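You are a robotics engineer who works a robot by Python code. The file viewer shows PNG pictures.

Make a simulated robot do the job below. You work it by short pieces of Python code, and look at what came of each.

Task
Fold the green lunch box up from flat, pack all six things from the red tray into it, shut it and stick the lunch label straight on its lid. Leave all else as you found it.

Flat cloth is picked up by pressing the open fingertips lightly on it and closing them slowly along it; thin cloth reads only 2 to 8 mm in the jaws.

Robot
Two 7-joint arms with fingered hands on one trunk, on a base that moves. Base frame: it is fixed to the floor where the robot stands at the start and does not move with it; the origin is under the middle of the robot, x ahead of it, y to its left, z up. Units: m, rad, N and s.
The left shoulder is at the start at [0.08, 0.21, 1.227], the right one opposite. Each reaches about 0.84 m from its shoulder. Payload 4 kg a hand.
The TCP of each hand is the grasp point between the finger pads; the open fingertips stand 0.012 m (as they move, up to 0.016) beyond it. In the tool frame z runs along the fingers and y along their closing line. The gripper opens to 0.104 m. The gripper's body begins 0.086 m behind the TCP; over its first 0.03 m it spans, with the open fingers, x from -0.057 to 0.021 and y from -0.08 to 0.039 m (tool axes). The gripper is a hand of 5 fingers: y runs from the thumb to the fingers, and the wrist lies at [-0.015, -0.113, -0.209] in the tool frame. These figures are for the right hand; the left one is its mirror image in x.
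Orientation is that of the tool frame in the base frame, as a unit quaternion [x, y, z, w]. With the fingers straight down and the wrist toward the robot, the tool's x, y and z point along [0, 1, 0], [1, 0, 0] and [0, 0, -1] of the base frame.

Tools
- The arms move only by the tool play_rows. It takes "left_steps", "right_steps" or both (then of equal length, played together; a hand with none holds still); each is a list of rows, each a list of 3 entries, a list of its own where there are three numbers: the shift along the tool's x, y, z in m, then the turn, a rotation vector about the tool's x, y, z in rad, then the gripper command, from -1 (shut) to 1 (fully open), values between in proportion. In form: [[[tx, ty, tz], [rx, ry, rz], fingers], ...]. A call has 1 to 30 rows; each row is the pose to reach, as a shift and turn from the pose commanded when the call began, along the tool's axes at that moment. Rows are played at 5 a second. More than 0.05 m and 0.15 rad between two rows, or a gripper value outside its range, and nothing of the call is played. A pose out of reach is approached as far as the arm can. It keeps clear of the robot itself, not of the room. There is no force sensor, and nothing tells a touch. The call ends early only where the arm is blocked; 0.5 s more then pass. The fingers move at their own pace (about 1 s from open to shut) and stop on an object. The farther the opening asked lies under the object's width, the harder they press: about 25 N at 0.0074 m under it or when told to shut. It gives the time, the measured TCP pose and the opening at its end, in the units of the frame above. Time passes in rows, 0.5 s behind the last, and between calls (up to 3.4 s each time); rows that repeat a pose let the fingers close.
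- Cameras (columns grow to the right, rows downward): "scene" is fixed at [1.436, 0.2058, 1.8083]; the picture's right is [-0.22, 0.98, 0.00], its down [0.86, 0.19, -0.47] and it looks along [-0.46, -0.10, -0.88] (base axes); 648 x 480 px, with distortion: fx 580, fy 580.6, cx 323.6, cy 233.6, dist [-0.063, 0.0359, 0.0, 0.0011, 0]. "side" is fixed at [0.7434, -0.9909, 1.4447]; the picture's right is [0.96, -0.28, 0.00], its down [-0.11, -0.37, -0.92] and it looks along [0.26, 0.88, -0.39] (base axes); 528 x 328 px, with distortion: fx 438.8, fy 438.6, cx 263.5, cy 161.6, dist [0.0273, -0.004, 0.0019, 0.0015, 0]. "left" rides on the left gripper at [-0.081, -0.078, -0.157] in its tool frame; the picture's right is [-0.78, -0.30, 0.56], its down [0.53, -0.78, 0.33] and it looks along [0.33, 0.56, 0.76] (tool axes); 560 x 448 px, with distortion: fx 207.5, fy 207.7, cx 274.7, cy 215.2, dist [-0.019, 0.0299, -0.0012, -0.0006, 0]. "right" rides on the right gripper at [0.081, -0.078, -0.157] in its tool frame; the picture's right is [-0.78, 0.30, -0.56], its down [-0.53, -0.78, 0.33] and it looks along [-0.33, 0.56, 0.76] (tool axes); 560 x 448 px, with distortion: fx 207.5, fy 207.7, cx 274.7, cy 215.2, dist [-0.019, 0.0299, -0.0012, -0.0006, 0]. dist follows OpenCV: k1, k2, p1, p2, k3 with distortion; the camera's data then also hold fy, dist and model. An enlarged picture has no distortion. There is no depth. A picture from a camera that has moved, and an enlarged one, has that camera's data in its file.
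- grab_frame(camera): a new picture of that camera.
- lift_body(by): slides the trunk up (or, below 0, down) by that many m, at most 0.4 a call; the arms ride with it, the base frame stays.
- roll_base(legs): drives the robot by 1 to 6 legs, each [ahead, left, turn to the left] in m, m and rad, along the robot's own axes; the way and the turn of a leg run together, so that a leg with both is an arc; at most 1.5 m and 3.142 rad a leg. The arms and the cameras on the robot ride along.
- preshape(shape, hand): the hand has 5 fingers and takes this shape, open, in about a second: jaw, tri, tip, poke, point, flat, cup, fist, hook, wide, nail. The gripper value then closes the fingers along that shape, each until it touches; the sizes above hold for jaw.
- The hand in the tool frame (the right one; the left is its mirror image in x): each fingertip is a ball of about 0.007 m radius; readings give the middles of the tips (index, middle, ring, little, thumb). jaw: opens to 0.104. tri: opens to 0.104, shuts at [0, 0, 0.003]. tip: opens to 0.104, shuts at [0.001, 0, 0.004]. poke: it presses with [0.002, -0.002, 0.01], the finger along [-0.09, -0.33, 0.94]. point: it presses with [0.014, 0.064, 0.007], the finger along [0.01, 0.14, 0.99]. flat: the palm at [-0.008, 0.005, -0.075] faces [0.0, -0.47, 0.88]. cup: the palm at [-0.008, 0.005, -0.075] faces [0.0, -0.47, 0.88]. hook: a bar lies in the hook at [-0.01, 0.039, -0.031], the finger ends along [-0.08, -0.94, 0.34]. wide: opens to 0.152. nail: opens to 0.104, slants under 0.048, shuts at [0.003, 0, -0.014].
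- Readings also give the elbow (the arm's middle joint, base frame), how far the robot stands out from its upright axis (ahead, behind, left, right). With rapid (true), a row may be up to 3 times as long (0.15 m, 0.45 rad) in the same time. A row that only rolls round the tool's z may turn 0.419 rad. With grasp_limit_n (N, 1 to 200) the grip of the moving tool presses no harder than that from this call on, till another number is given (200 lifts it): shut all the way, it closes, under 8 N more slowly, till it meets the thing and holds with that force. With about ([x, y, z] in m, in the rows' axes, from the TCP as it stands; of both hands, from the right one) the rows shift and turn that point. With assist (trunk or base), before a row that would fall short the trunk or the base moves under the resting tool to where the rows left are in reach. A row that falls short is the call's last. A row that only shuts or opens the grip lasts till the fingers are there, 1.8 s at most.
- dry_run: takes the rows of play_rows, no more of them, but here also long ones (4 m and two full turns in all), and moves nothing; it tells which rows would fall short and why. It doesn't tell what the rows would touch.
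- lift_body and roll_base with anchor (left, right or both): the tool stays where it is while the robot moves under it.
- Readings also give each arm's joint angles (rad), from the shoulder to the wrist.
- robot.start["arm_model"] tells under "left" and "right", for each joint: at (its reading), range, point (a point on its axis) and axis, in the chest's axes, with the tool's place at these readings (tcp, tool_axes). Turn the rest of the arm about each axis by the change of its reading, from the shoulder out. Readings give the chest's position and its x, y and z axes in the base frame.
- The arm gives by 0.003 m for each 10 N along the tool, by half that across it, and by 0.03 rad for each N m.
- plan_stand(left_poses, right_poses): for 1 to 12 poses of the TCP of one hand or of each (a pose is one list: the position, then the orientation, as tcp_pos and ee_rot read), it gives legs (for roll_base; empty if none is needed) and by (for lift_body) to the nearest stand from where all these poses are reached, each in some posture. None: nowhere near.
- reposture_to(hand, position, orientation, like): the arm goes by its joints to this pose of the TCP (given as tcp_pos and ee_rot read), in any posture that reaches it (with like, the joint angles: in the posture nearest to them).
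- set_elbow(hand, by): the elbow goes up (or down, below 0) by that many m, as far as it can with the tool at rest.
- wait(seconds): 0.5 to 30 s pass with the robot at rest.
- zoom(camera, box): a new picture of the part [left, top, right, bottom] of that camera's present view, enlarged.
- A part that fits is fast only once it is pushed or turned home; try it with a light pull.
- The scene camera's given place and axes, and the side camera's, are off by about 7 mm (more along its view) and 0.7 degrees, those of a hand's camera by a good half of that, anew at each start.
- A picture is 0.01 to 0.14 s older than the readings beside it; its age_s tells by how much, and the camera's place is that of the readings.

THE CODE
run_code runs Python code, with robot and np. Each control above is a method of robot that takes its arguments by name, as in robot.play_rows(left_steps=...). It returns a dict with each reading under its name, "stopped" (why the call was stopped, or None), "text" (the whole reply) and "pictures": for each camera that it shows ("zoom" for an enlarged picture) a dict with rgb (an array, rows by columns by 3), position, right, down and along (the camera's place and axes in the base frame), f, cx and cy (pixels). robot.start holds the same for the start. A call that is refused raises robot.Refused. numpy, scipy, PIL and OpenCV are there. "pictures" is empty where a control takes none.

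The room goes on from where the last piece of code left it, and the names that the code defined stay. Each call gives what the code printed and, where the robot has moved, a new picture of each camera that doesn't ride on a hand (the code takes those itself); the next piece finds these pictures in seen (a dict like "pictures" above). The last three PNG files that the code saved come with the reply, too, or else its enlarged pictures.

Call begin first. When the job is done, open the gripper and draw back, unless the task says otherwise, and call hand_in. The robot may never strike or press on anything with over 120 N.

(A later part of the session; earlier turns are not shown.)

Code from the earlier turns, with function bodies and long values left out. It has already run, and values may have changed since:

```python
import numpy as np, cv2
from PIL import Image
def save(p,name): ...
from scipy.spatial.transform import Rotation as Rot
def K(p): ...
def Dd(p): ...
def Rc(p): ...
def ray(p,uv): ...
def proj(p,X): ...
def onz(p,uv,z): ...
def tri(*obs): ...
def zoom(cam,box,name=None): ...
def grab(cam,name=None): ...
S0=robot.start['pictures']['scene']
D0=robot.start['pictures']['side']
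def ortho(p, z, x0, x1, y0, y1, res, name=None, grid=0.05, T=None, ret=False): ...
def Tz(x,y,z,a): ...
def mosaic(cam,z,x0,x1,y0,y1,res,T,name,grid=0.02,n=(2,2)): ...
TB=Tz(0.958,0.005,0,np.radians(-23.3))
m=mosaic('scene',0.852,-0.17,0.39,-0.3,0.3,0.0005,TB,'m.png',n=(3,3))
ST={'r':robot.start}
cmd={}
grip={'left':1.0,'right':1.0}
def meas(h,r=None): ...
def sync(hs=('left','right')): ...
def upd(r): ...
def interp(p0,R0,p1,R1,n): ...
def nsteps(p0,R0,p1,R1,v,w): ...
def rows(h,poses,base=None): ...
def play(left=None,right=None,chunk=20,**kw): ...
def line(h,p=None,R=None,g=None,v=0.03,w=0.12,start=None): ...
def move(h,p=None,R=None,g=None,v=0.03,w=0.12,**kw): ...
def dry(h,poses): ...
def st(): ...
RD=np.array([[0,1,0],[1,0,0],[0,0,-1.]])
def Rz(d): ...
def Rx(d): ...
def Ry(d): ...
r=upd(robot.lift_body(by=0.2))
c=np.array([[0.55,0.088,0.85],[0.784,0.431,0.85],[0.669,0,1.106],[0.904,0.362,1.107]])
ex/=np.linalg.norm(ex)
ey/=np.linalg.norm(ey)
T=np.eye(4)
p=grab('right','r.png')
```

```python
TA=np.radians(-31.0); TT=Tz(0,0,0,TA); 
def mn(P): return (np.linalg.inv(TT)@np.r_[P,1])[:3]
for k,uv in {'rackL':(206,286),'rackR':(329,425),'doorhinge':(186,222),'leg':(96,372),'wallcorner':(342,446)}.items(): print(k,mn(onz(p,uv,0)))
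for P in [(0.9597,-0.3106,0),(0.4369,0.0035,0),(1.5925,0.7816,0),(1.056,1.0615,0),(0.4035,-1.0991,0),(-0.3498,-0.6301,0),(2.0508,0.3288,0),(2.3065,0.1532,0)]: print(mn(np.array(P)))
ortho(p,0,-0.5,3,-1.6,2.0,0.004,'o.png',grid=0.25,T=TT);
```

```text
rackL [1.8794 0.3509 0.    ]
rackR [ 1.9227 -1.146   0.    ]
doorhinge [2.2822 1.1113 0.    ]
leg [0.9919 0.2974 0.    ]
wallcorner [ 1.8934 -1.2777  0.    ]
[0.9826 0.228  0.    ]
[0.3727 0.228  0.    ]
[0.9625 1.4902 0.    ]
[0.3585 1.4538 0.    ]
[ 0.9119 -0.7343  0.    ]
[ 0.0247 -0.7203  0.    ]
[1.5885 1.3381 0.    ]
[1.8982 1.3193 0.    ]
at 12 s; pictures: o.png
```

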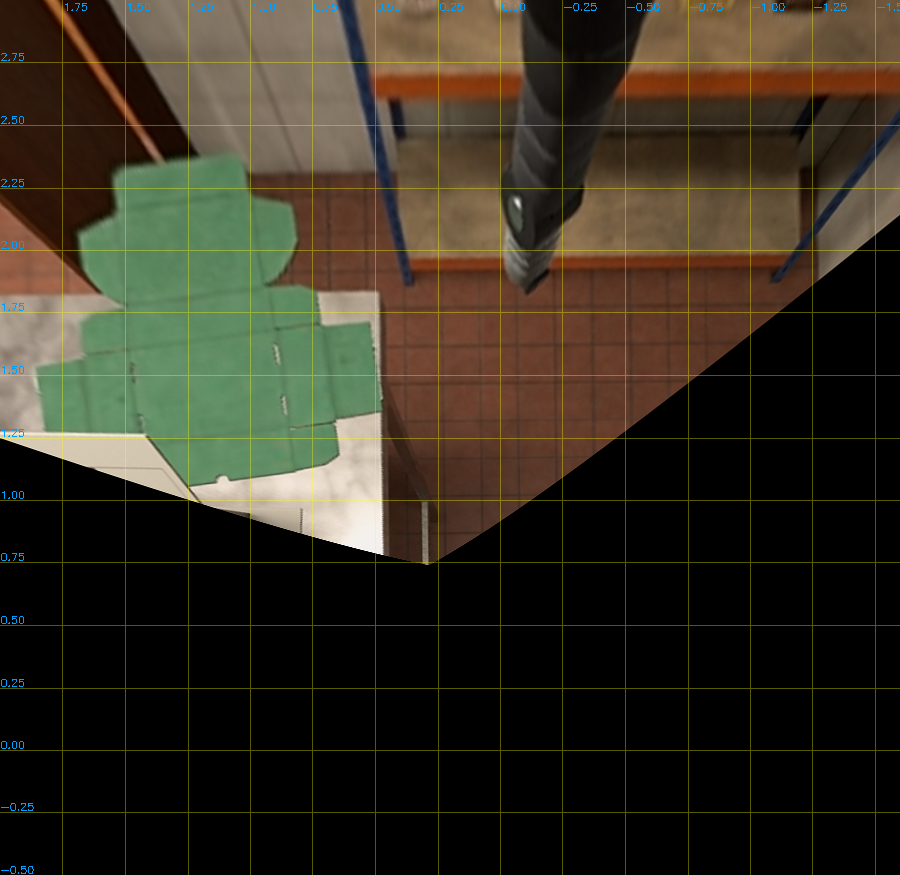

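```python
play(left=line('left',[0.45,0.2,1.23],RD),right=line('right',[0.45,-0.2,1.23],RD)); st()
def base_mn():
    x,y,a=ST['r']['robot x, y, heading']; q=mn(np.array([x,y,0])); return np.array([q[0],q[1],np.degrees(a-TA)])
def drive(m,n,a,**kw):
    b=base_mn(); d=Rz(-b[2])@np.array([m-b[0],n-b[1],0]); da=np.radians((a-b[2]+180)%360-180)
    if abs(da)>0.02 and np.linalg.norm(d)>0.005: legs=[[d[0],d[1],0],[0,0,da]]
    else: legs=[[d[0],d[1],da]]
    r=upd(robot.roll_base(legs=[[float(v) for v in l] for l in legs],**kw)); sync(); print('base',base_mn(),r['stands out']); return r
drive(-0.02,-0.25,0)
drive(0.6,-0.25,0)
grab('left','l.png');grab('right','r.png');
```

```text
t 13.8 base [-0.0028, 0.0023, 0.001] chest [0.0033, 0.0003, 1.4276]
left [0.448  0.1997 1.2318] err [-2.  -0.3  1.8] rot err 0.006 open 0.1039 q [0.611, 0.686, -0.686, 2.14, 0.391, -1.981, 0.387] elb [0.2182, 0.322, 1.1862]
right [ 0.4489 -0.197   1.2305] err [-1.1  3.   0.5] rot err 0.002 open 0.1038 q [0.45, 0.616, -0.508, 2.143, 0.265, -2.012, 0.269] elb [0.2192, -0.2885, 1.1744]
base [-0.0162 -0.2536  0.2895] [0.525, 0.27, 0.388, 0.346]
base [ 0.596  -0.2439  0.0603] [0.524, 0.27, 0.387, 0.346]
at 22 s; pictures: scene, side, l.png, r.png
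```

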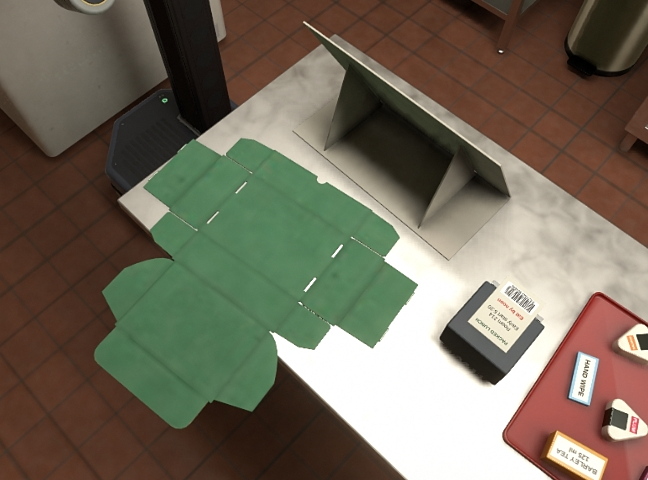

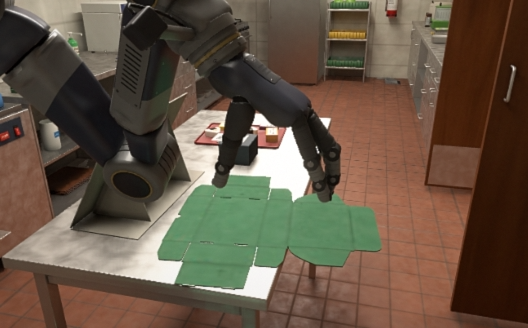

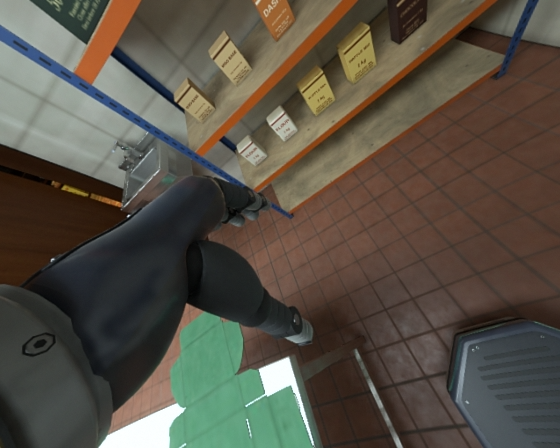

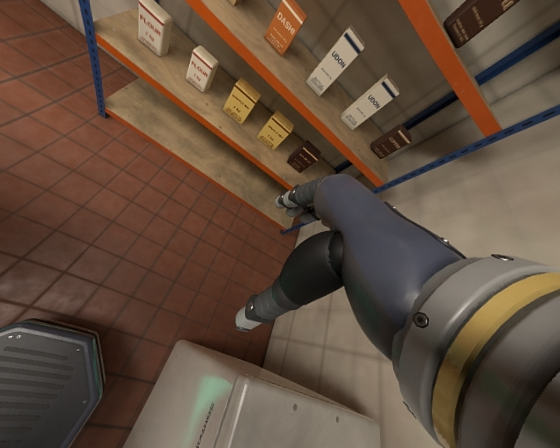

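```python
Rh=Rz(-16.5)@RD   # tool y along side camera's right
ok=move('right',[0.86,-0.62,1.17],Rh); st()
def toolT(h):
    p,R=meas(h);T=np.eye(4);T[:3,:3]=R;T[:3,3]=p;return T
def sideview(h,cam='side',x=0.0):
    # plane: up = -tool z, left = -tool y
    T=toolT(h); A=np.eye(4); A[:3,:3]=np.array([[0,0,-1],[0,-1,0],[-1,0,0]]).T; A[:3,3]=[x,0,0]
    q=grab(cam); c=(np.array([[a,b,0,1] for a in(-0.03,0.2) for b in(-0.12,0.16)])@(T@A).T)[:,:3]; uv=proj(q,c)
    lo=np.maximum(uv.min(0),0);hi=np.minimum(uv.max(0),[q['rgb'].shape[1],q['rgb'].shape[0]])
    z=zoom(cam,[int(lo[0]),int(lo[1]),int(hi[0]),int(hi[1])])
    return ortho(z,0,-0.03,0.2,-0.12,0.16,0.0006,grid=0.02,T=T@A)
def shape(h,s):
    r=upd(robot.preshape(shape=s,hand=h)); grip[h]=1.0; return r
def gr(h,g,n=1,**kw):
    ok=play(**{h:[(cmd[h][0],cmd[h][1],g)]*n},**kw); return ST['r'][h+'_opening'],ST['r'][h+'_fingertips']
ims=[]
for s,g in [('jaw',1),('jaw',-1),('poke',None),('point',None),('nail',-0.3),('tip',-0.6)]:
    shape('right',s)
    if g is not None: gr('right',g)
    print(s,g,ST['r']['right_opening'],ST['r']['right_fingertips']); ims.append(sideview('right'))
Image.fromarray(np.vstack([np.hstack(ims[:3]),np.hstack(ims[3:])])).save('h.png')
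```

```text
t 25.3 base [0.3853, -0.516, -0.54] chest [0.3896, -0.5243, 1.4276]
left [ 0.8744 -0.5824  1.2316] err [ 1.9  0.  -1.6] rot err 0.002 open 0.1039 q [0.613, 0.684, -0.691, 2.142, 0.382, -1.979, 0.386] elb [0.7386, -0.3586, 1.1858]
right [ 0.8597 -0.6192  1.1691] err [-0.3  0.8 -0.9] rot err 0.005 open 0.1038 q [-0.424, 0.874, -0.744, 1.433, 0.084, -1.676, 0.862] elb [0.5643, -0.784, 1.2211]
jaw 1 0.1038 [[0.006, 0.0581, 0.0029], [-0.0111, 0.0587, 0.0042], [-0.0286, 0.0593, 0.0004], [-0.0425, 0.058, -0.0193], [-0.0002, -0.0586, 0.0024]]
jaw -1 0.0 [[0.0066, 0.0038, 0.0036], [-0.0112, 0.0024, 0.0039], [-0.0271, 0.0052, -0.0003], [-0.0432, 0.0044, -0.0111], [-0.0004, -0.0071, 0.0037]]
poke None 0.0 [[0.0016, 0.0113, 0.0057], [-0.0079, -0.0038, -0.0438], [-0.0253, -0.007, -0.0517], [-0.0386, -0.0089, -0.0569], [0.037, 0.0391, -0.0303]]
point None 0.0959 [[0.0114, 0.0655, -0.001], [-0.01, -0.0068, -0.0532], [-0.0248, -0.0119, -0.0572], [-0.038, -0.011, -0.0616], [0.018, 0.0337, -0.0267]]
nail -0.3 0.0367 [[0.0026, 0.0264, -0.0146], [-0.0092, -0.0037, -0.0478], [-0.0248, -0.0073, -0.0556], [-0.0366, -0.0079, -0.062], [0.001, -0.0251, -0.0145]]
tip -0.6 0.0202 [[0.0007, 0.0172, 0.0034], [-0.0092, -0.0037, -0.0478], [-0.0248, -0.0073, -0.0556], [-0.0378, -0.0086, -0.0615], [-0.0003, -0.0181, 0.0032]]
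at 41 s; pictures: scene, side, h.png
```

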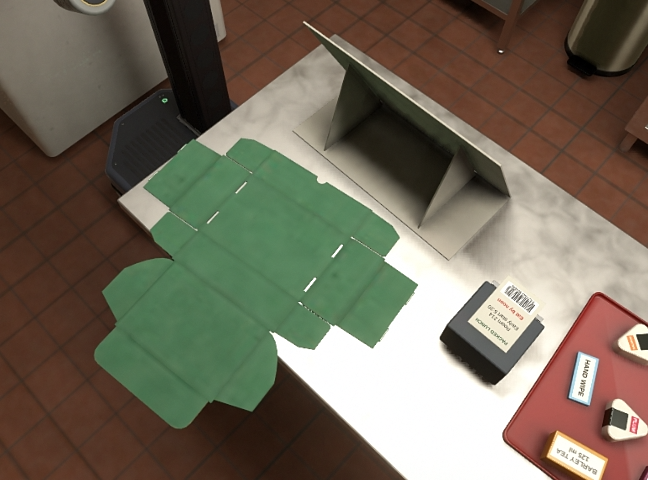

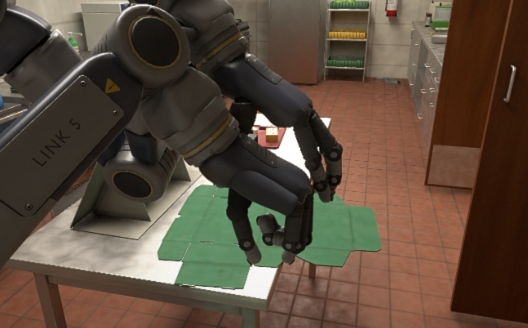

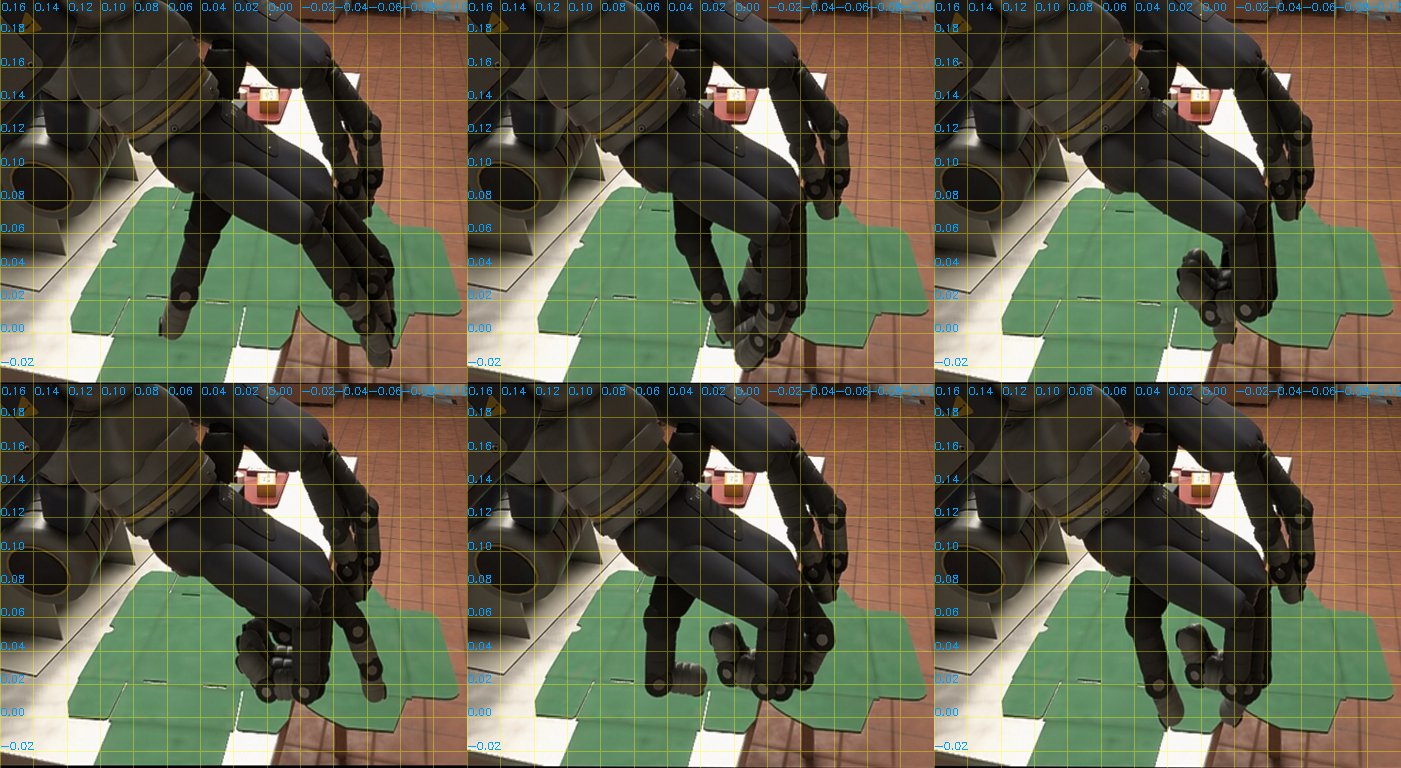

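```python
ims=[]
for s,g in [('flat',None),('fist',None),('wide',1),('hook',None),('jaw',-0.5),('nail',-0.12)]:
    shape('right',s)
    if g is not None: gr('right',g)
    print(s,g,ST['r']['right_opening'],ST['r']['right_fingertips']); ims.append(sideview('right'))
Image.fromarray(np.vstack([np.hstack(ims[:3]),np.hstack(ims[3:])])).save('h.png')
z=zoom('side',[210,200,310,270]); Image.fromarray((255*(z['rgb']/255.)**0.6).astype(np.uint8)).save('n.png')
z=zoom('right',[230,170,380,320]); Image.fromarray((255*(z['rgb']/255.)**0.6).astype(np.uint8)).save('n2.png')
```

```text
flat None 0.0961 [[0.0076, 0.0909, -0.0199], [-0.0111, 0.1032, -0.0158], [-0.0329, 0.0931, -0.0191], [-0.0546, 0.0697, -0.0303], [0.0444, 0.0535, -0.0458]]
fist None 0.0 [[0.0052, -0.0057, -0.0535], [-0.0094, -0.0078, -0.0515], [-0.0251, -0.0111, -0.0571], [-0.038, -0.0113, -0.0601], [0.0219, 0.0205, -0.0189]]
wide 1 0.1521 [[0.005, 0.0866, -0.0183], [-0.0112, 0.0823, -0.0124], [-0.0273, 0.0827, -0.017], [-0.0462, 0.078, -0.0378], [-0.0001, -0.084, -0.0146]]
hook None 0.0399 [[0.007, 0.0375, -0.0156], [-0.0096, 0.0415, -0.0076], [-0.0281, 0.0341, -0.0155], [-0.0484, 0.0244, -0.0286], [0.0485, 0.0495, -0.0434]]
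jaw -0.5 0.0259 [[0.0061, 0.0176, 0.0032], [-0.0111, 0.0192, 0.0035], [-0.0263, 0.0199, 0.0004], [-0.0435, 0.0231, -0.0118], [0.0014, -0.0181, 0.0024]]
nail -0.12 0.0418 [[0.0014, 0.027, -0.0141], [-0.0086, -0.0037, -0.0482], [-0.0251, -0.0072, -0.0566], [-0.0359, -0.0075, -0.0631], [0.0011, -0.0283, -0.0149]]
at 51 s; pictures: scene, side, h.png, n.png, n2.png
```

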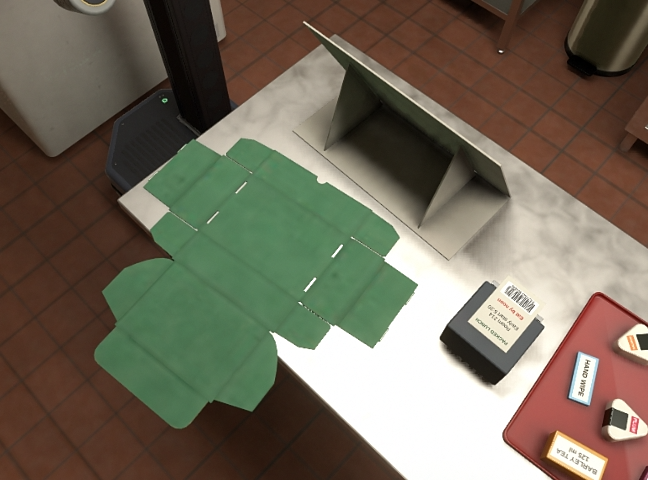

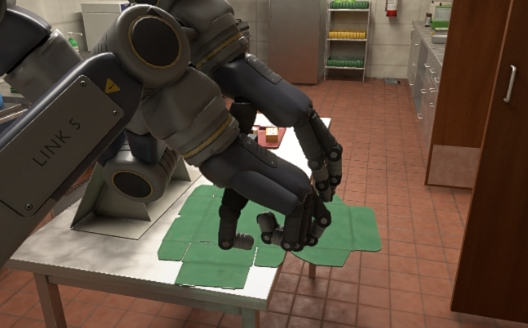

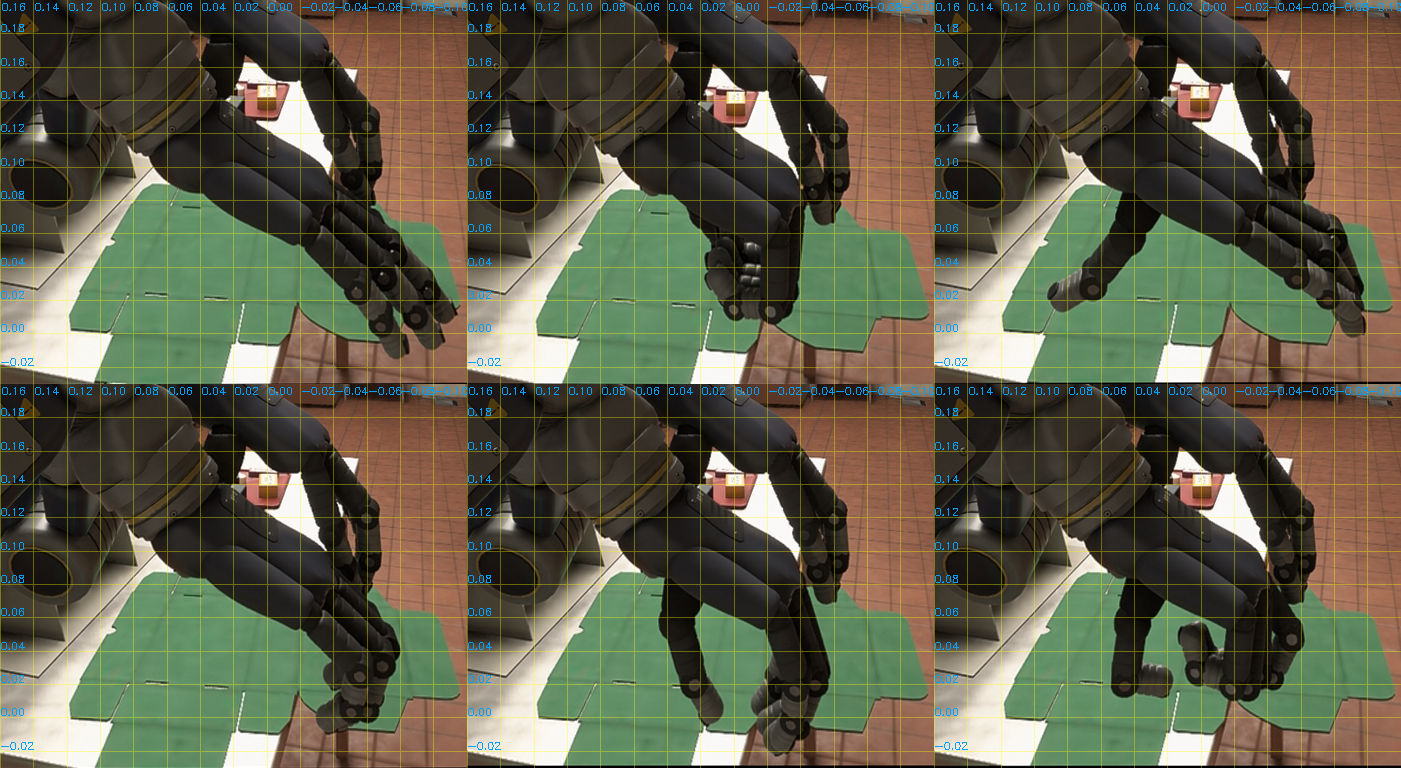

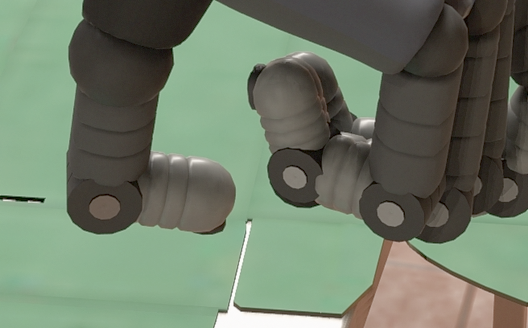

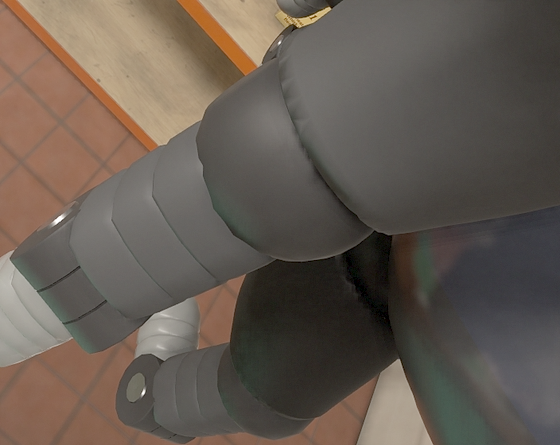

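```python
shape('right','jaw')
def rob(p,R=None):
    x,y,a=ST['r']['robot x, y, heading']; A=Rz(np.degrees(a)); return A@np.array(p,float)+[x,y,0],(A@(RD if R is None else R))
move('right',*rob([0.45,-0.2,1.23]))
drive(1.15,-0.25,0)
drive(1.15,-0.25,90)
drive(1.44,-0.25,90)
grab('left','l.png');grab('right','r.png');
```

```text
base [ 1.1553 -0.2528  0.1749] [0.523, 0.27, 0.387, 0.349]
base [ 1.1498 -0.2513 89.499 ] [0.525, 0.27, 0.388, 0.348]
base [ 1.4357 -0.2532 90.1865] [0.525, 0.27, 0.386, 0.35]
at 67 s; pictures: scene, side, l.png, r.png
```

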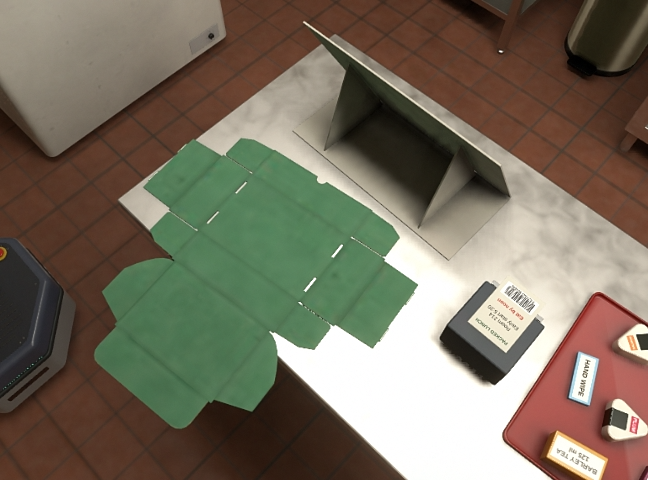

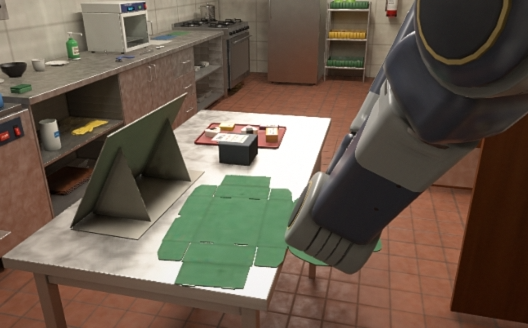

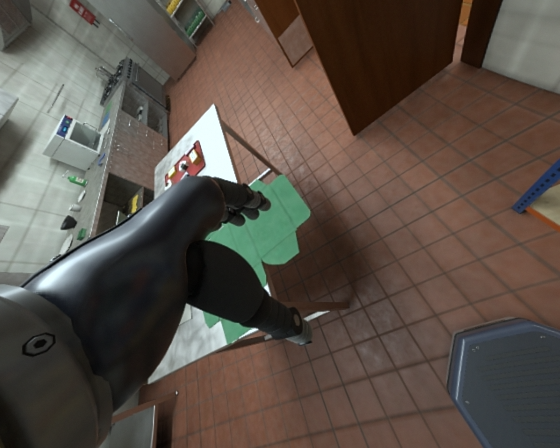

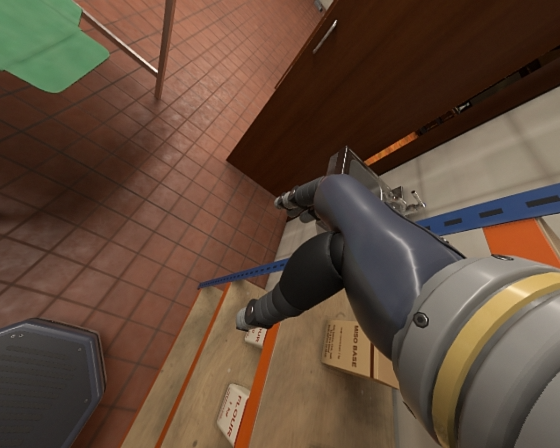

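```python
drive(1.43,-0.25,180)
drive(1.47,0.52,180)
st()
grab('left','l.png');grab('right','r.png');
```

```text
base [  1.4313  -0.2476 179.6253] [0.525, 0.27, 0.388, 0.348]
base [  1.4684   0.5071 180.4847] [0.525, 0.27, 0.386, 0.349]
t 78.5 base [1.5198, -0.3216, 2.609] chest [1.5159, -0.3172, 1.4277]
left [ 1.031  -0.2623  1.2311] err [0. 0. 0.] rot err 0.0 open 0.1012 q [0.611, 0.686, -0.689, 2.142, 0.384, -1.979, 0.386] elb [1.1669, -0.4862, 1.1835]
right [1.2323 0.075  1.2311] err [0. 0. 0.] rot err 0.0 open 0.0958 q [0.457, 0.621, -0.534, 2.149, 0.269, -2.014, 0.291] elb [1.4748, 0.04, 1.1745]
at 79 s; pictures: scene, side, l.png, r.png
```

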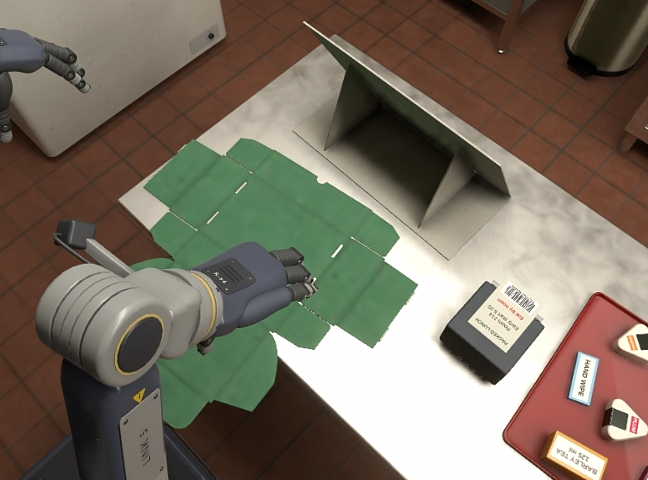

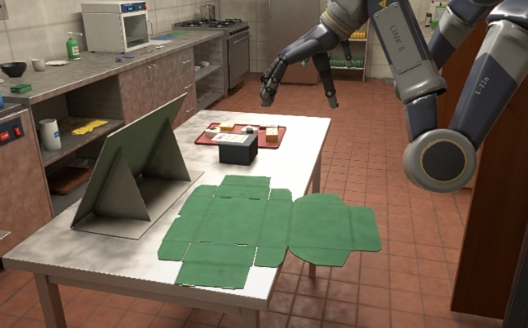

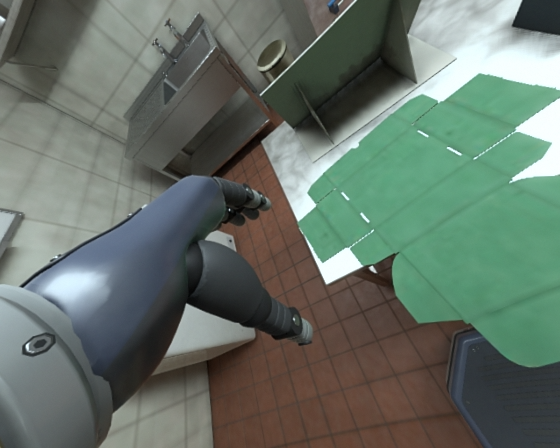

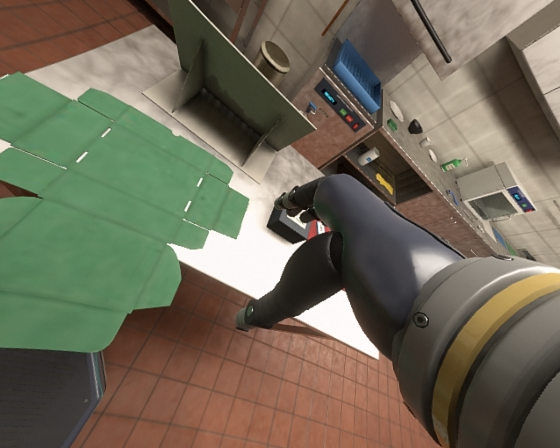

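```python
TW=Tz(0.9597,-0.3106,0.85,np.radians(149)); TWi=np.linalg.inv(TW)
def toW(p): return TWi[:3,:3]@np.array(p,float)+TWi[:3,3]
def toB(p): return TW[:3,:3]@np.array(p,float)+TW[:3,3]
def meas(h,r=None):
    r=r or ST['r']; return toW(r[h+'_tcp_pos']),TWi[:3,:3]@Rot.from_quat(r[h+'_ee_rot']).as_matrix()
def poseB(p,R): return [float(v) for v in toB(p)],[float(v) for v in Rot.from_matrix(TW[:3,:3]@R).as_quat()]
CAL={c:np.zeros(6) for c in ('scene','side','left','right')}
def camW(p,cam,cal=None):
    q=dict(p); raw=p.get('raw')
    if raw is None: raw=(toW(p['position']),Rc(p)@TW[:3,:3])
    c=CAL[cam] if cal is None else cal
    U,_,Vt=np.linalg.svd(raw[1]); R=U@Vt
    q['raw']=raw;q['cam']=cam;q['position']=raw[0]+R.T@c[:3]; R2=Rot.from_rotvec(c[3:]).as_matrix()@R
    q['right'],q['down'],q['along']=R2; return q
def zoom(cam,box,name=None):
    p=camW(robot.zoom(camera=cam,box=[int(b) for b in box])['pictures']['zoom'],cam)
    if name: save(p,name)
    return p
def grab(cam,name=None):
    p=camW(robot.grab_frame(camera=cam)['pictures'][cam],cam)
    if name: save(p,name)
    return p
def baseW():
    x,y,a=ST['r']['robot x, y, heading']; q=toW([x,y,0]); return np.array([q[0],q[1],(np.degrees(a)-149+180)%360-180])
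def st():
    r=ST['r']; print('t',r['time_s'],'base',baseW(),'chest z',round(r['chest position'][2]-0.85,3))
    for h in ('left','right'):
        p,R=meas(h); print(h,p,'err',np.round((p-cmd[h][0])*1000,1),'rot',round(Rot.from_matrix(cmd[h][1].T@R).magnitude(),3),'open',r[h+'_opening'],'q',np.round(r[h+'_joint angles'],2),'elb',np.round(toW(r[h+'_elbow']),2))
def drive(X,Y,a=0,**kw):
    b=baseW(); d=Rz(-b[2])@np.array([X-b[0],Y-b[1],0]); da=np.radians((a-b[2]+180)%360-180)
    if abs(da)>0.03 and np.linalg.norm(d)>0.005: legs=[[d[0],d[1],0],[0,0,da]]
    else: legs=[[d[0],d[1],da]]
    r=upd(robot.roll_base(legs=[[float(v) for v in l] for l in legs],**kw)); sync(); print('base',baseW(),r['stands out']); return r
def lift(by,**kw):
    r=upd(robot.lift_body(by=float(by),**kw)); sync(); return r
sync(); st()
# landmarks in the first mosaic (px)
LMpx=np.array([(366,685),(364,852),(830,689),(828,855),(594,1055),(54,620),(52,911),(1143,630),(1140,920),(253,217),(952,224),(380,168),(827,172),(208,1033),(981,1039),(212,501),(986,508),(205,922),(987,926)],float)
LMb=np.c_[0.39-LMpx[:,1]*0.0005,0.3-LMpx[:,0]*0.0005,np.full(len(LMpx),0.852)]
TBW=TWi@TB
def green(im):
    f=im.astype(np.float32)+1; return np.clip(((f[...,1]-f[...,0])/(f[...,1]+f[...,0])-0.03)/0.08,0,1)
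MG=green(m)
def observe(cam):
    p=grab(cam); H,W=p['rgb'].shape[:2]; out=[]
    for i,L in enumerate(LMb):
        c=(np.array([[L[0]+a,L[1]+b,L[2],1] for a in(-.05,.05) for b in(-.05,.05)])@TBW.T)[:,:3]
        if (((c-p['position'])@p['along'])/np.linalg.norm(c-p['position'],axis=1)).min()<0.5: continue
        uv=proj(p,c); lo=uv.min(0);hi=uv.max(0)
        if (lo<0).any() or hi[0]>W or hi[1]>H: continue
        z=zoom(cam,[*lo,*hi]); r=0.05
        im=ortho(z,L[2],L[0]-r,L[0]+r,L[1]-r,L[1]+r,0.0005,grid=0,T=TBW)[:200,:200]
        u,v=LMpx[i].astype(int); k=44
        res=cv2.matchTemplate(green(im),MG[v-k:v+k,u-k:u+k],cv2.TM_CCOEFF_NORMED); _,mx,_,loc=cv2.minMaxLoc(res)
        P=TBW@np.array([L[0]+r-(loc[1]+k)*0.0005,L[1]+r-(loc[0]+k)*0.0005,L[2],1])
        if mx>0.8: z2={a:b for a,b in z.items() if a!='rgb'}; out.append((i,z2,proj(z,P[:3])[0],mx))
    print(cam,len(out),[o[0] for o in out]); return out
OBS=observe('left')+observe('right')+observe('side')
play(left=line('left',[0.03,-0.05,0.25],Rz(15)@RD),right=line('right',[0.03,-0.52,0.25],Rz(-15)@RD)); st()
OBS+=observe('left')+observe('right')
grab('left','l.png');grab('right','r.png');
```

```text
t 78.5 base [-0.4858 -0.279   0.4847] chest z 0.578
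left [-0.0362 -0.0781  0.3811] err [0. 0. 0.] rot 0.0 open 0.1012 q [ 0.61  0.69 -0.69  2.14  0.38 -1.98  0.39] elb [-0.27  0.04  0.33]
right [-0.0351 -0.4709  0.3811] err [0. 0. 0.] rot 0.0 open 0.0958 q [ 0.46  0.62 -0.53  2.15  0.27 -2.01  0.29] elb [-0.26 -0.57  0.32]
left 15 [0, 1, 2, 3, 4, 6, 7, 8, 10, 12, 13, 14, 16, 17, 18]
right 14 [0, 1, 2, 3, 4, 5, 6, 9, 11, 13, 14, 15, 17, 18]
side 16 [3, 4, 5, 6, 7, 8, 9, 10, 11, 12, 13, 14, 15, 16, 17, 18]
t 88.2 base [-0.4858 -0.279   0.4847] chest z 0.578
left [ 0.032  -0.0495  0.2499] err [ 2.   0.5 -0.1] rot 0.003 open 0.1012 q [ 0.65  0.41 -0.79  1.81  0.03 -1.5   0.45] elb [-0.33  0.01  0.3 ]
right [ 0.0315 -0.5201  0.2481] err [ 1.5 -0.1 -1.9] rot 0.009 open 0.0958 q [ 0.53  0.36 -0.57  1.81 -0.01 -1.5   0.33] elb [-0.33 -0.54  0.29]
left 8 [2, 3, 4, 7, 8, 14, 16, 18]
right 9 [0, 1, 4, 5, 6, 9, 13, 15, 17]
at 91 s; pictures: scene, side, l.png, r.png
```

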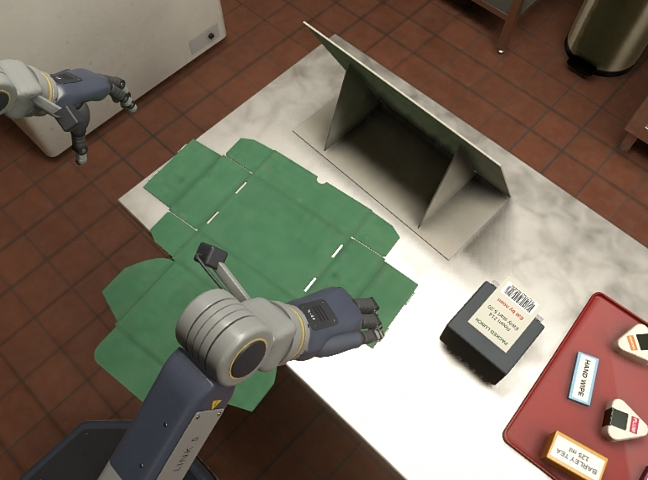

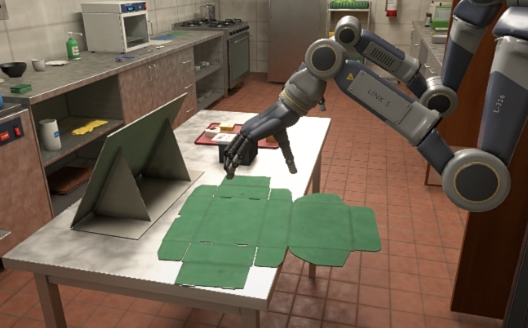

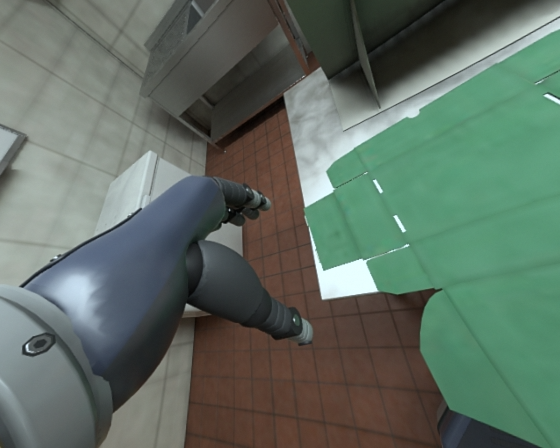

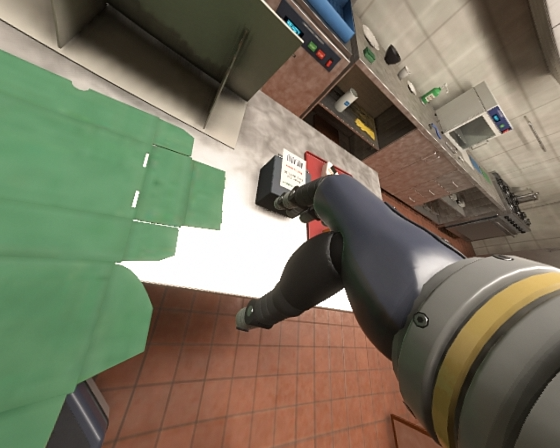

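```python
Mx=np.diag([1,-1,1.]); 
def mirR(R): return Mx@R@np.diag([-1,1,1.])
views=[([0.02,0.22,0.22],Rz(-35)@RD),([0.10,0.16,0.20],Rz(-70)@RD),([-0.02,0.12,0.2],Rz(0)@Ry(-25)@RD),([0.08,0.27,0.15],Rz(-10)@Rx(-30)@RD),([0.12,0.15,0.25],Rz(30)@Rx(20)@RD),([0.05,0.2,0.13],Rz(-20)@Ry(-15)@RD)]
for p,R in views:
    pl=np.array([p[0],-0.275+p[1],p[2]]);pr=np.array([p[0],-0.275-p[1],p[2]])
    ok=play(left=line('left',pl,R),right=line('right',pr,mirR(R)))
    upd(robot.wait(seconds=0.5))
    OBS+=observe('left')+observe('right')
st()
```

```text
left 13 [2, 3, 4, 5, 6, 7, 8, 13, 14, 15, 16, 17, 18]
right 14 [0, 1, 2, 3, 4, 5, 6, 8, 9, 13, 14, 15, 16, 18]
left 15 [2, 3, 4, 5, 6, 7, 8, 9, 11, 13, 14, 15, 16, 17, 18]
right 14 [0, 1, 2, 3, 5, 6, 7, 8, 10, 14, 15, 16, 17, 18]
left 12 [0, 1, 2, 3, 4, 7, 8, 13, 14, 16, 17, 18]
right 10 [0, 1, 3, 4, 5, 6, 13, 14, 15, 17]
left 10 [2, 3, 4, 6, 8, 13, 14, 16, 17, 18]
right 10 [0, 1, 4, 5, 8, 13, 14, 15, 17, 18]
left 7 [2, 3, 7, 8, 14, 16, 18]
right 7 [0, 1, 5, 6, 13, 15, 17]
left 10 [2, 3, 4, 6, 7, 13, 14, 16, 17, 18]
right 10 [0, 1, 4, 5, 6, 13, 14, 15, 17, 18]
t 125.9 base [-0.4858 -0.279   0.4847] chest z 0.577
left [ 0.0512 -0.0722  0.1307] err [1.2 2.8 0.7] rot 0.004 open 0.1012 q [ 1.08  0.18 -1.02  1.48  0.64 -0.78 -0.63] elb [-0.4  -0.02  0.28]
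right [ 0.0499 -0.4752  0.1307] err [-0.1 -0.2  0.7] rot 0.003 open 0.0958 q [ 0.94  0.13 -0.84  1.51  0.59 -0.79 -0.65] elb [-0.4  -0.52  0.28]
at 129 s; pictures: scene, side, 355_zoom.png, 356_zoom.png, 357_zoom.png
```

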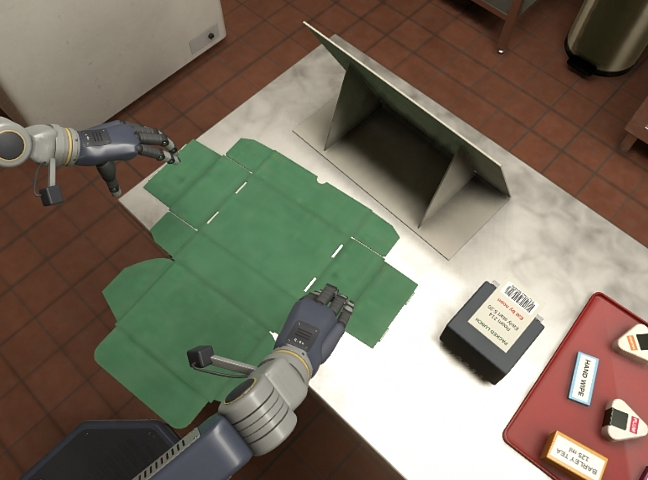

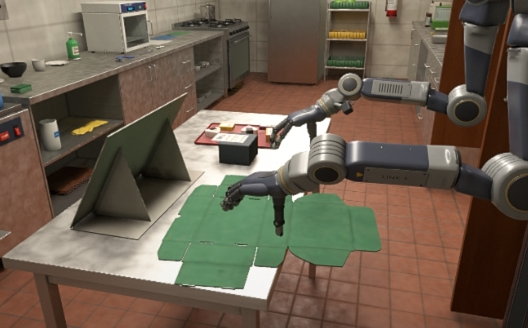

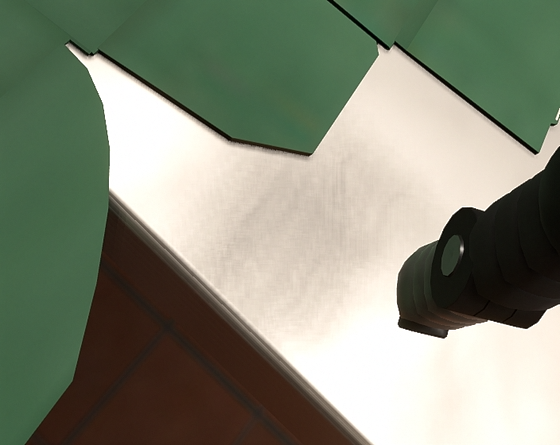

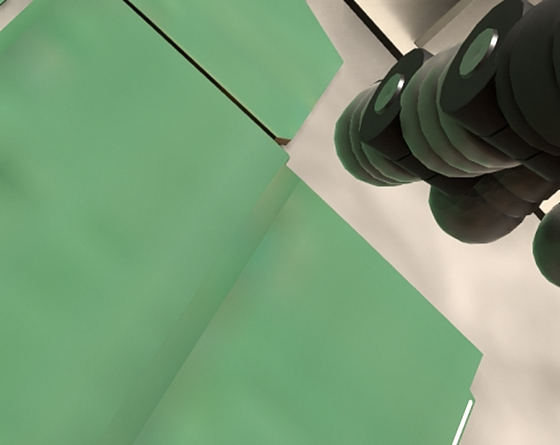

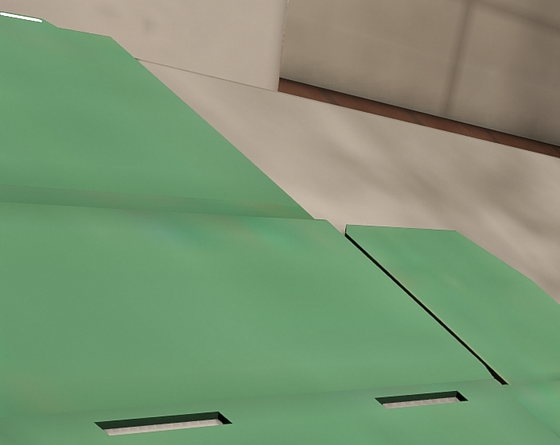

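```python
from scipy.optimize import least_squares
S0w=camW(S0,'scene'); S0w={a:b for a,b in S0w.items() if a!='rgb'}
LW0=(np.c_[LMb,np.ones(len(LMb))]@TBW.T)[:,:3]
OB=[o for o in OBS]+[(i,S0w,proj(S0w,LW0[i])[0],1) for i in range(len(LW0))]
cams=['scene','side','left','right']
keys={}
for o in OB:
    k=(o[1]['cam'],tuple(np.round(o[1]['raw'][0],4))); keys.setdefault(k,len(keys))
rays=[]
for i,z,uv,mx in OB:
    z0=camW(z,z['cam'],np.zeros(6)); o,d=ray(z0,uv); R=Rc(z0); rays.append((i,cams.index(z['cam']),keys[(z['cam'],tuple(np.round(z['raw'][0],4)))],o,R,R@d))
I=np.array([r[0] for r in rays]);C=np.array([r[1] for r in rays]);V=np.array([r[2] for r in rays]);O=np.array([r[3] for r in rays]);RR=np.array([r[4] for r in rays]);DC=np.array([r[5] for r in rays])
nl=len(LW0);nv=len(keys)
def res(x,full=False):
    cal=x[:24].reshape(4,6); L=x[24:24+3*nl].reshape(nl,3); pv=x[24+3*nl:].reshape(nv,6)
    c=cal[C]+pv[V]*(C>=2)[:,None]
    X=np.einsum('nij,nj->ni',RR,L[I]-O)-c[:,:3]; X=Rot.from_rotvec(c[:,3:]).apply(X)
    e=np.cross(X,DC)
    if full: return e
    pr=(cal/np.array([[.005]*3+[.008]*3]*2+[[.003]*3+[.005]*3]*2)).ravel()
    pl=(L[:,2]-L[:,2].mean())/np.where(np.isin(np.arange(nl),[9,10,11,12]),0.003,0.0004)
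    return np.r_[e.ravel()/0.0005,pr,(pv/np.array([.0005]*3+[.001]*3)).ravel(),pl]
x0=np.r_[np.zeros(24),LW0.ravel(),np.zeros(6*nv)]
s=least_squares(res,x0,loss='soft_l1',x_scale=0.001)
e=np.linalg.norm(res(s.x,True),axis=1)
for j,c in enumerate(cams): print(c,s.x[6*j:6*j+6]*1000,'rms mm',np.sqrt((e[C==j]**2).mean())*1000,np.median(e[C==j])*1000)
LW=s.x[24:24+3*nl].reshape(nl,3); print(np.c_[LW,(LW-LW0)*1000]); print(s.x[24+3*nl:].reshape(nv,6)*1000)
```

```text
scene [-1.7833 -8.1244 -0.8257 -4.1129 -0.6937  5.8282] rms mm 0.19819366898107976 0.13792054526817563
side [-2.0709  4.2452  0.2271  1.9864 -0.9389 -5.6594] rms mm 6.945555151166045 0.19622351630154372
left [ 1.5437 -2.8315 11.0944  6.9479  2.5377 -7.032 ] rms mm 4.102684898241121 0.2660679871490119
right [ 2.1695  0.6331 -2.3465  3.3121 -2.3511 -0.6122] rms mm 2.923559806620067 0.21728221361792144
[[ 0.1417 -0.3822  0.0018  9.0962  9.777  -0.1521]
 [ 0.2252 -0.3714  0.0019  9.7548 10.3418 -0.0636]
 [ 0.1114 -0.1506  0.0016  7.8944 11.1325 -0.3563]
 [ 0.1945 -0.1398  0.0017  8.5897 11.8057 -0.2874]
 [ 0.3107 -0.2425  0.0022  9.9995 11.7391  0.1616]
 [ 0.1311 -0.5425  0.0021  9.7606  8.3962  0.1016]
 [ 0.2764 -0.5231  0.0022 10.7371  9.3485  0.1885]
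 [ 0.0601  0.0006  0.0021  6.7872 11.2757  0.0528]
 [ 0.205   0.0199  0.0022  7.8501 12.5821  0.2182]
 [-0.0838 -0.4715  0.0022  7.914   7.7818  0.2158]
 [-0.1292 -0.1234  0.0023  5.9167  9.0846  0.2569]
 [-0.1166 -0.4118  0.002   7.8823  7.828  -0.0255]
 [-0.1465 -0.1893  0.0024  5.9133  8.569   0.3941]
 [ 0.3263 -0.4363  0.0023 10.6942 10.5988  0.3452]
 [ 0.2751 -0.0512  0.0026  8.3167 12.3069  0.5679]
 [ 0.0606 -0.472   0.0023  8.8166  8.5769  0.2645]
 [ 0.01   -0.0862  0.0022  6.6771 10.4212  0.2141]
 [ 0.2715 -0.4459  0.0019 10.6975  9.9372 -0.0514]
 [ 0.2184 -0.0556  0.0022  8.0032 12.4607  0.2063]]
[[-0.0895 -0.101   0.0239 -0.3096  0.1924 -0.0148]
 [-0.019  -0.0289  0.1189  0.0182  0.0671 -0.2381]
 [ 0.0544  0.2127 -0.0227  0.1818 -0.0486  0.6739]
 [-0.     -0.      0.     -0.      0.      0.    ]
 [-0.121  -0.1194  0.0771 -0.1736  0.2409  0.0926]
 [-0.0213 -0.1874 -0.0124 -0.2959  0.0249  0.1455]
 [-0.0472  0.1101  0.0829  0.2432  0.1672 -0.0819]
 [-0.0041 -0.3107  0.0744 -0.5184  0.0353  0.0973]
 [-0.016  -0.1128 -0.0005 -0.2156  0.0312  0.0295]
 [ 0.0512 -0.1048 -0.0085 -0.198  -0.1287 -0.0187]
 [-0.1739 -0.2672  0.1806 -0.4474  0.3627  0.0772]
 [-0.3986  0.0986  0.1467  0.6217  0.2478 -0.1486]
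 [ 1.2123  0.1596  0.3378  0.4854 -0.8201  0.2651]
 [-0.0502 -0.074   0.0227 -0.6503  0.3359  0.9116]
 [ 0.0689 -0.0987 -0.1607  0.1387  0.2895 -0.1673]
 [-0.232   0.0875 -0.2312  0.0031  0.0595 -0.5862]
 [-0.1238  0.3704 -0.051   0.6948  0.0056 -0.2228]
 [-0.2139 -0.0848  0.1765 -0.0729  0.5064  0.1423]
 [-0.0665 -0.3159 -0.0148 -0.4742  0.0885  0.3485]
 [-0.2063 -0.0732  0.0779 -0.1372  0.3432 -0.0334]
 [-0.2237 -0.1861  0.0556 -0.2962  0.3796  0.1653]
 [-0.5132 -0.0882 -0.1836 -0.2661  0.3688 -0.083 ]
 [-0.075  -0.0501  0.0456 -0.0961  0.1075 -0.0393]
 [ 0.3746  0.0677 -0.0327  0.0014 -0.5368  0.2216]
 [ 0.1887  0.3144 -0.0954  0.4105 -0.307  -0.1158]
 [-0.0875  0.1137  0.024   0.1764  0.1422 -0.0301]
 [-0.0241  0.2102  0.0676  0.4377  0.0763 -0.0799]
 [ 0.2165  0.1253 -0.0943  0.3483 -0.0933  0.179 ]
 [ 0.0141  0.1613 -0.0152  0.2313 -0.0175  0.0408]
 [ 0.0771  0.1221  0.0134  0.2634 -0.142  -0.214 ]
 [-0.0708  0.4154 -0.0397  0.5333  0.0747  0.2316]
 [ 0.1508 -0.1824 -0.0245 -0.3666 -0.3139 -0.3532]
 [ 0.3979 -0.153   0.0656 -0.4148 -0.0828 -0.2691]
 [ 0.0731  0.2104 -0.1005  0.2768 -0.1748 -0.1441]
 [ 0.3772  0.2456 -0.0142  0.3678 -0.6051 -0.1387]
 [ 0.1211  0.0656 -0.029   0.1197 -0.2331 -0.024 ]
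 [ 0.1879  0.3401 -0.0574  0.4968 -0.3343 -0.1876]
 [-0.1917 -0.0963 -0.5259 -0.1364  0.5743 -0.1126]
 [ 0.342  -1.9768 -0.19   -1.2506 -1.1612  0.1627]
 [ 0.0362 -0.0957 -0.0037 -0.1213 -0.0518 -0.0553]
 [-0.1415 -0.061   0.2404  0.3856 -0.1961 -0.3721]
 [ 0.      0.      0.      0.      0.      0.    ]]
at 129 s; pictures: none, as the robot has not moved
```

```python
keep=e<0.0012; print((~keep).sum())
I,C,V,O,RR,DC=[a[keep] for a in (I,C,V,O,RR,DC)]
s=least_squares(res,s.x,loss='soft_l1',x_scale=0.001)
e=np.linalg.norm(res(s.x,True),axis=1)
for j,c in enumerate(cams): CAL[c]=s.x[6*j:6*j+6].copy(); print(c,CAL[c]*1000,'rms mm',np.sqrt((e[C==j]**2).mean())*1000)
LW=s.x[24:24+3*nl].reshape(nl,3); print(LW[:4],LW[:,2].mean())
cen=LW[:4].mean(0); dv=(LW[0]+LW[1]-LW[2]-LW[3]); ang=np.arctan2(dv[1],dv[0])-np.pi/2
print(cen,np.degrees(ang))
BOX=Tz(cen[0],cen[1],0,ang)
print((np.c_[LW,np.ones(nl)]@np.linalg.inv(BOX).T)[:,:3]*1000)
S=camW(S0,'scene'); D=camW(D0,'side')
ortho(S,0.0,-0.25,0.65,-0.95,0.1,0.001,'o.png',grid=0.05);
```

```text
9
scene [-1.8214 -7.8988 -1.4231 -4.4357 -0.8557  5.8179] rms mm 0.1758076661048085
side [-2.145   4.8745 -0.0991  1.4857 -0.8698 -5.2234] rms mm 0.2244176280561531
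left [ 1.8696 -2.5716 10.987   6.3204  3.5265 -6.7716] rms mm 0.2430678085481357
right [ 2.2494  0.5904 -2.4849  3.252  -2.4538 -0.6892] rms mm 0.24661307782170883
[[ 0.1419 -0.3822  0.0018]
 [ 0.2255 -0.3714  0.0019]
 [ 0.1115 -0.1505  0.0016]
 [ 0.1946 -0.1397  0.0017]] 0.0020547730281434183
[ 0.1684 -0.261   0.0017] -172.4668875000599
[[  42.1407  116.6906    1.7548]
 [ -42.1407  116.9838    1.8737]
 [  41.9086 -116.9304    1.5765]
 [ -41.9086 -116.744     1.6533]
 [-143.7267    0.2741    2.1254]
 [  73.7735  274.3553    2.0723]
 [ -72.9424  274.1056    2.1489]
 [  72.8919 -273.8581    2.0829]
 [ -73.3504 -273.7491    2.1362]
 [ 277.5525  175.7129    2.2089]
 [ 276.8946 -175.4906    2.2141]
 [ 302.2606  112.2449    2.0103]
 [ 302.7717 -112.376     2.3554]
 [-134.0166  194.9087    2.1784]
 [-134.1613 -194.4855    2.1868]
 [ 134.4377  195.1556    2.2104]
 [ 133.9979 -194.1433    2.1446]
 [ -78.1689  196.8698    1.9823]
 [ -76.8639 -197.1684    2.1253]]
at 129 s; pictures: o.png
```

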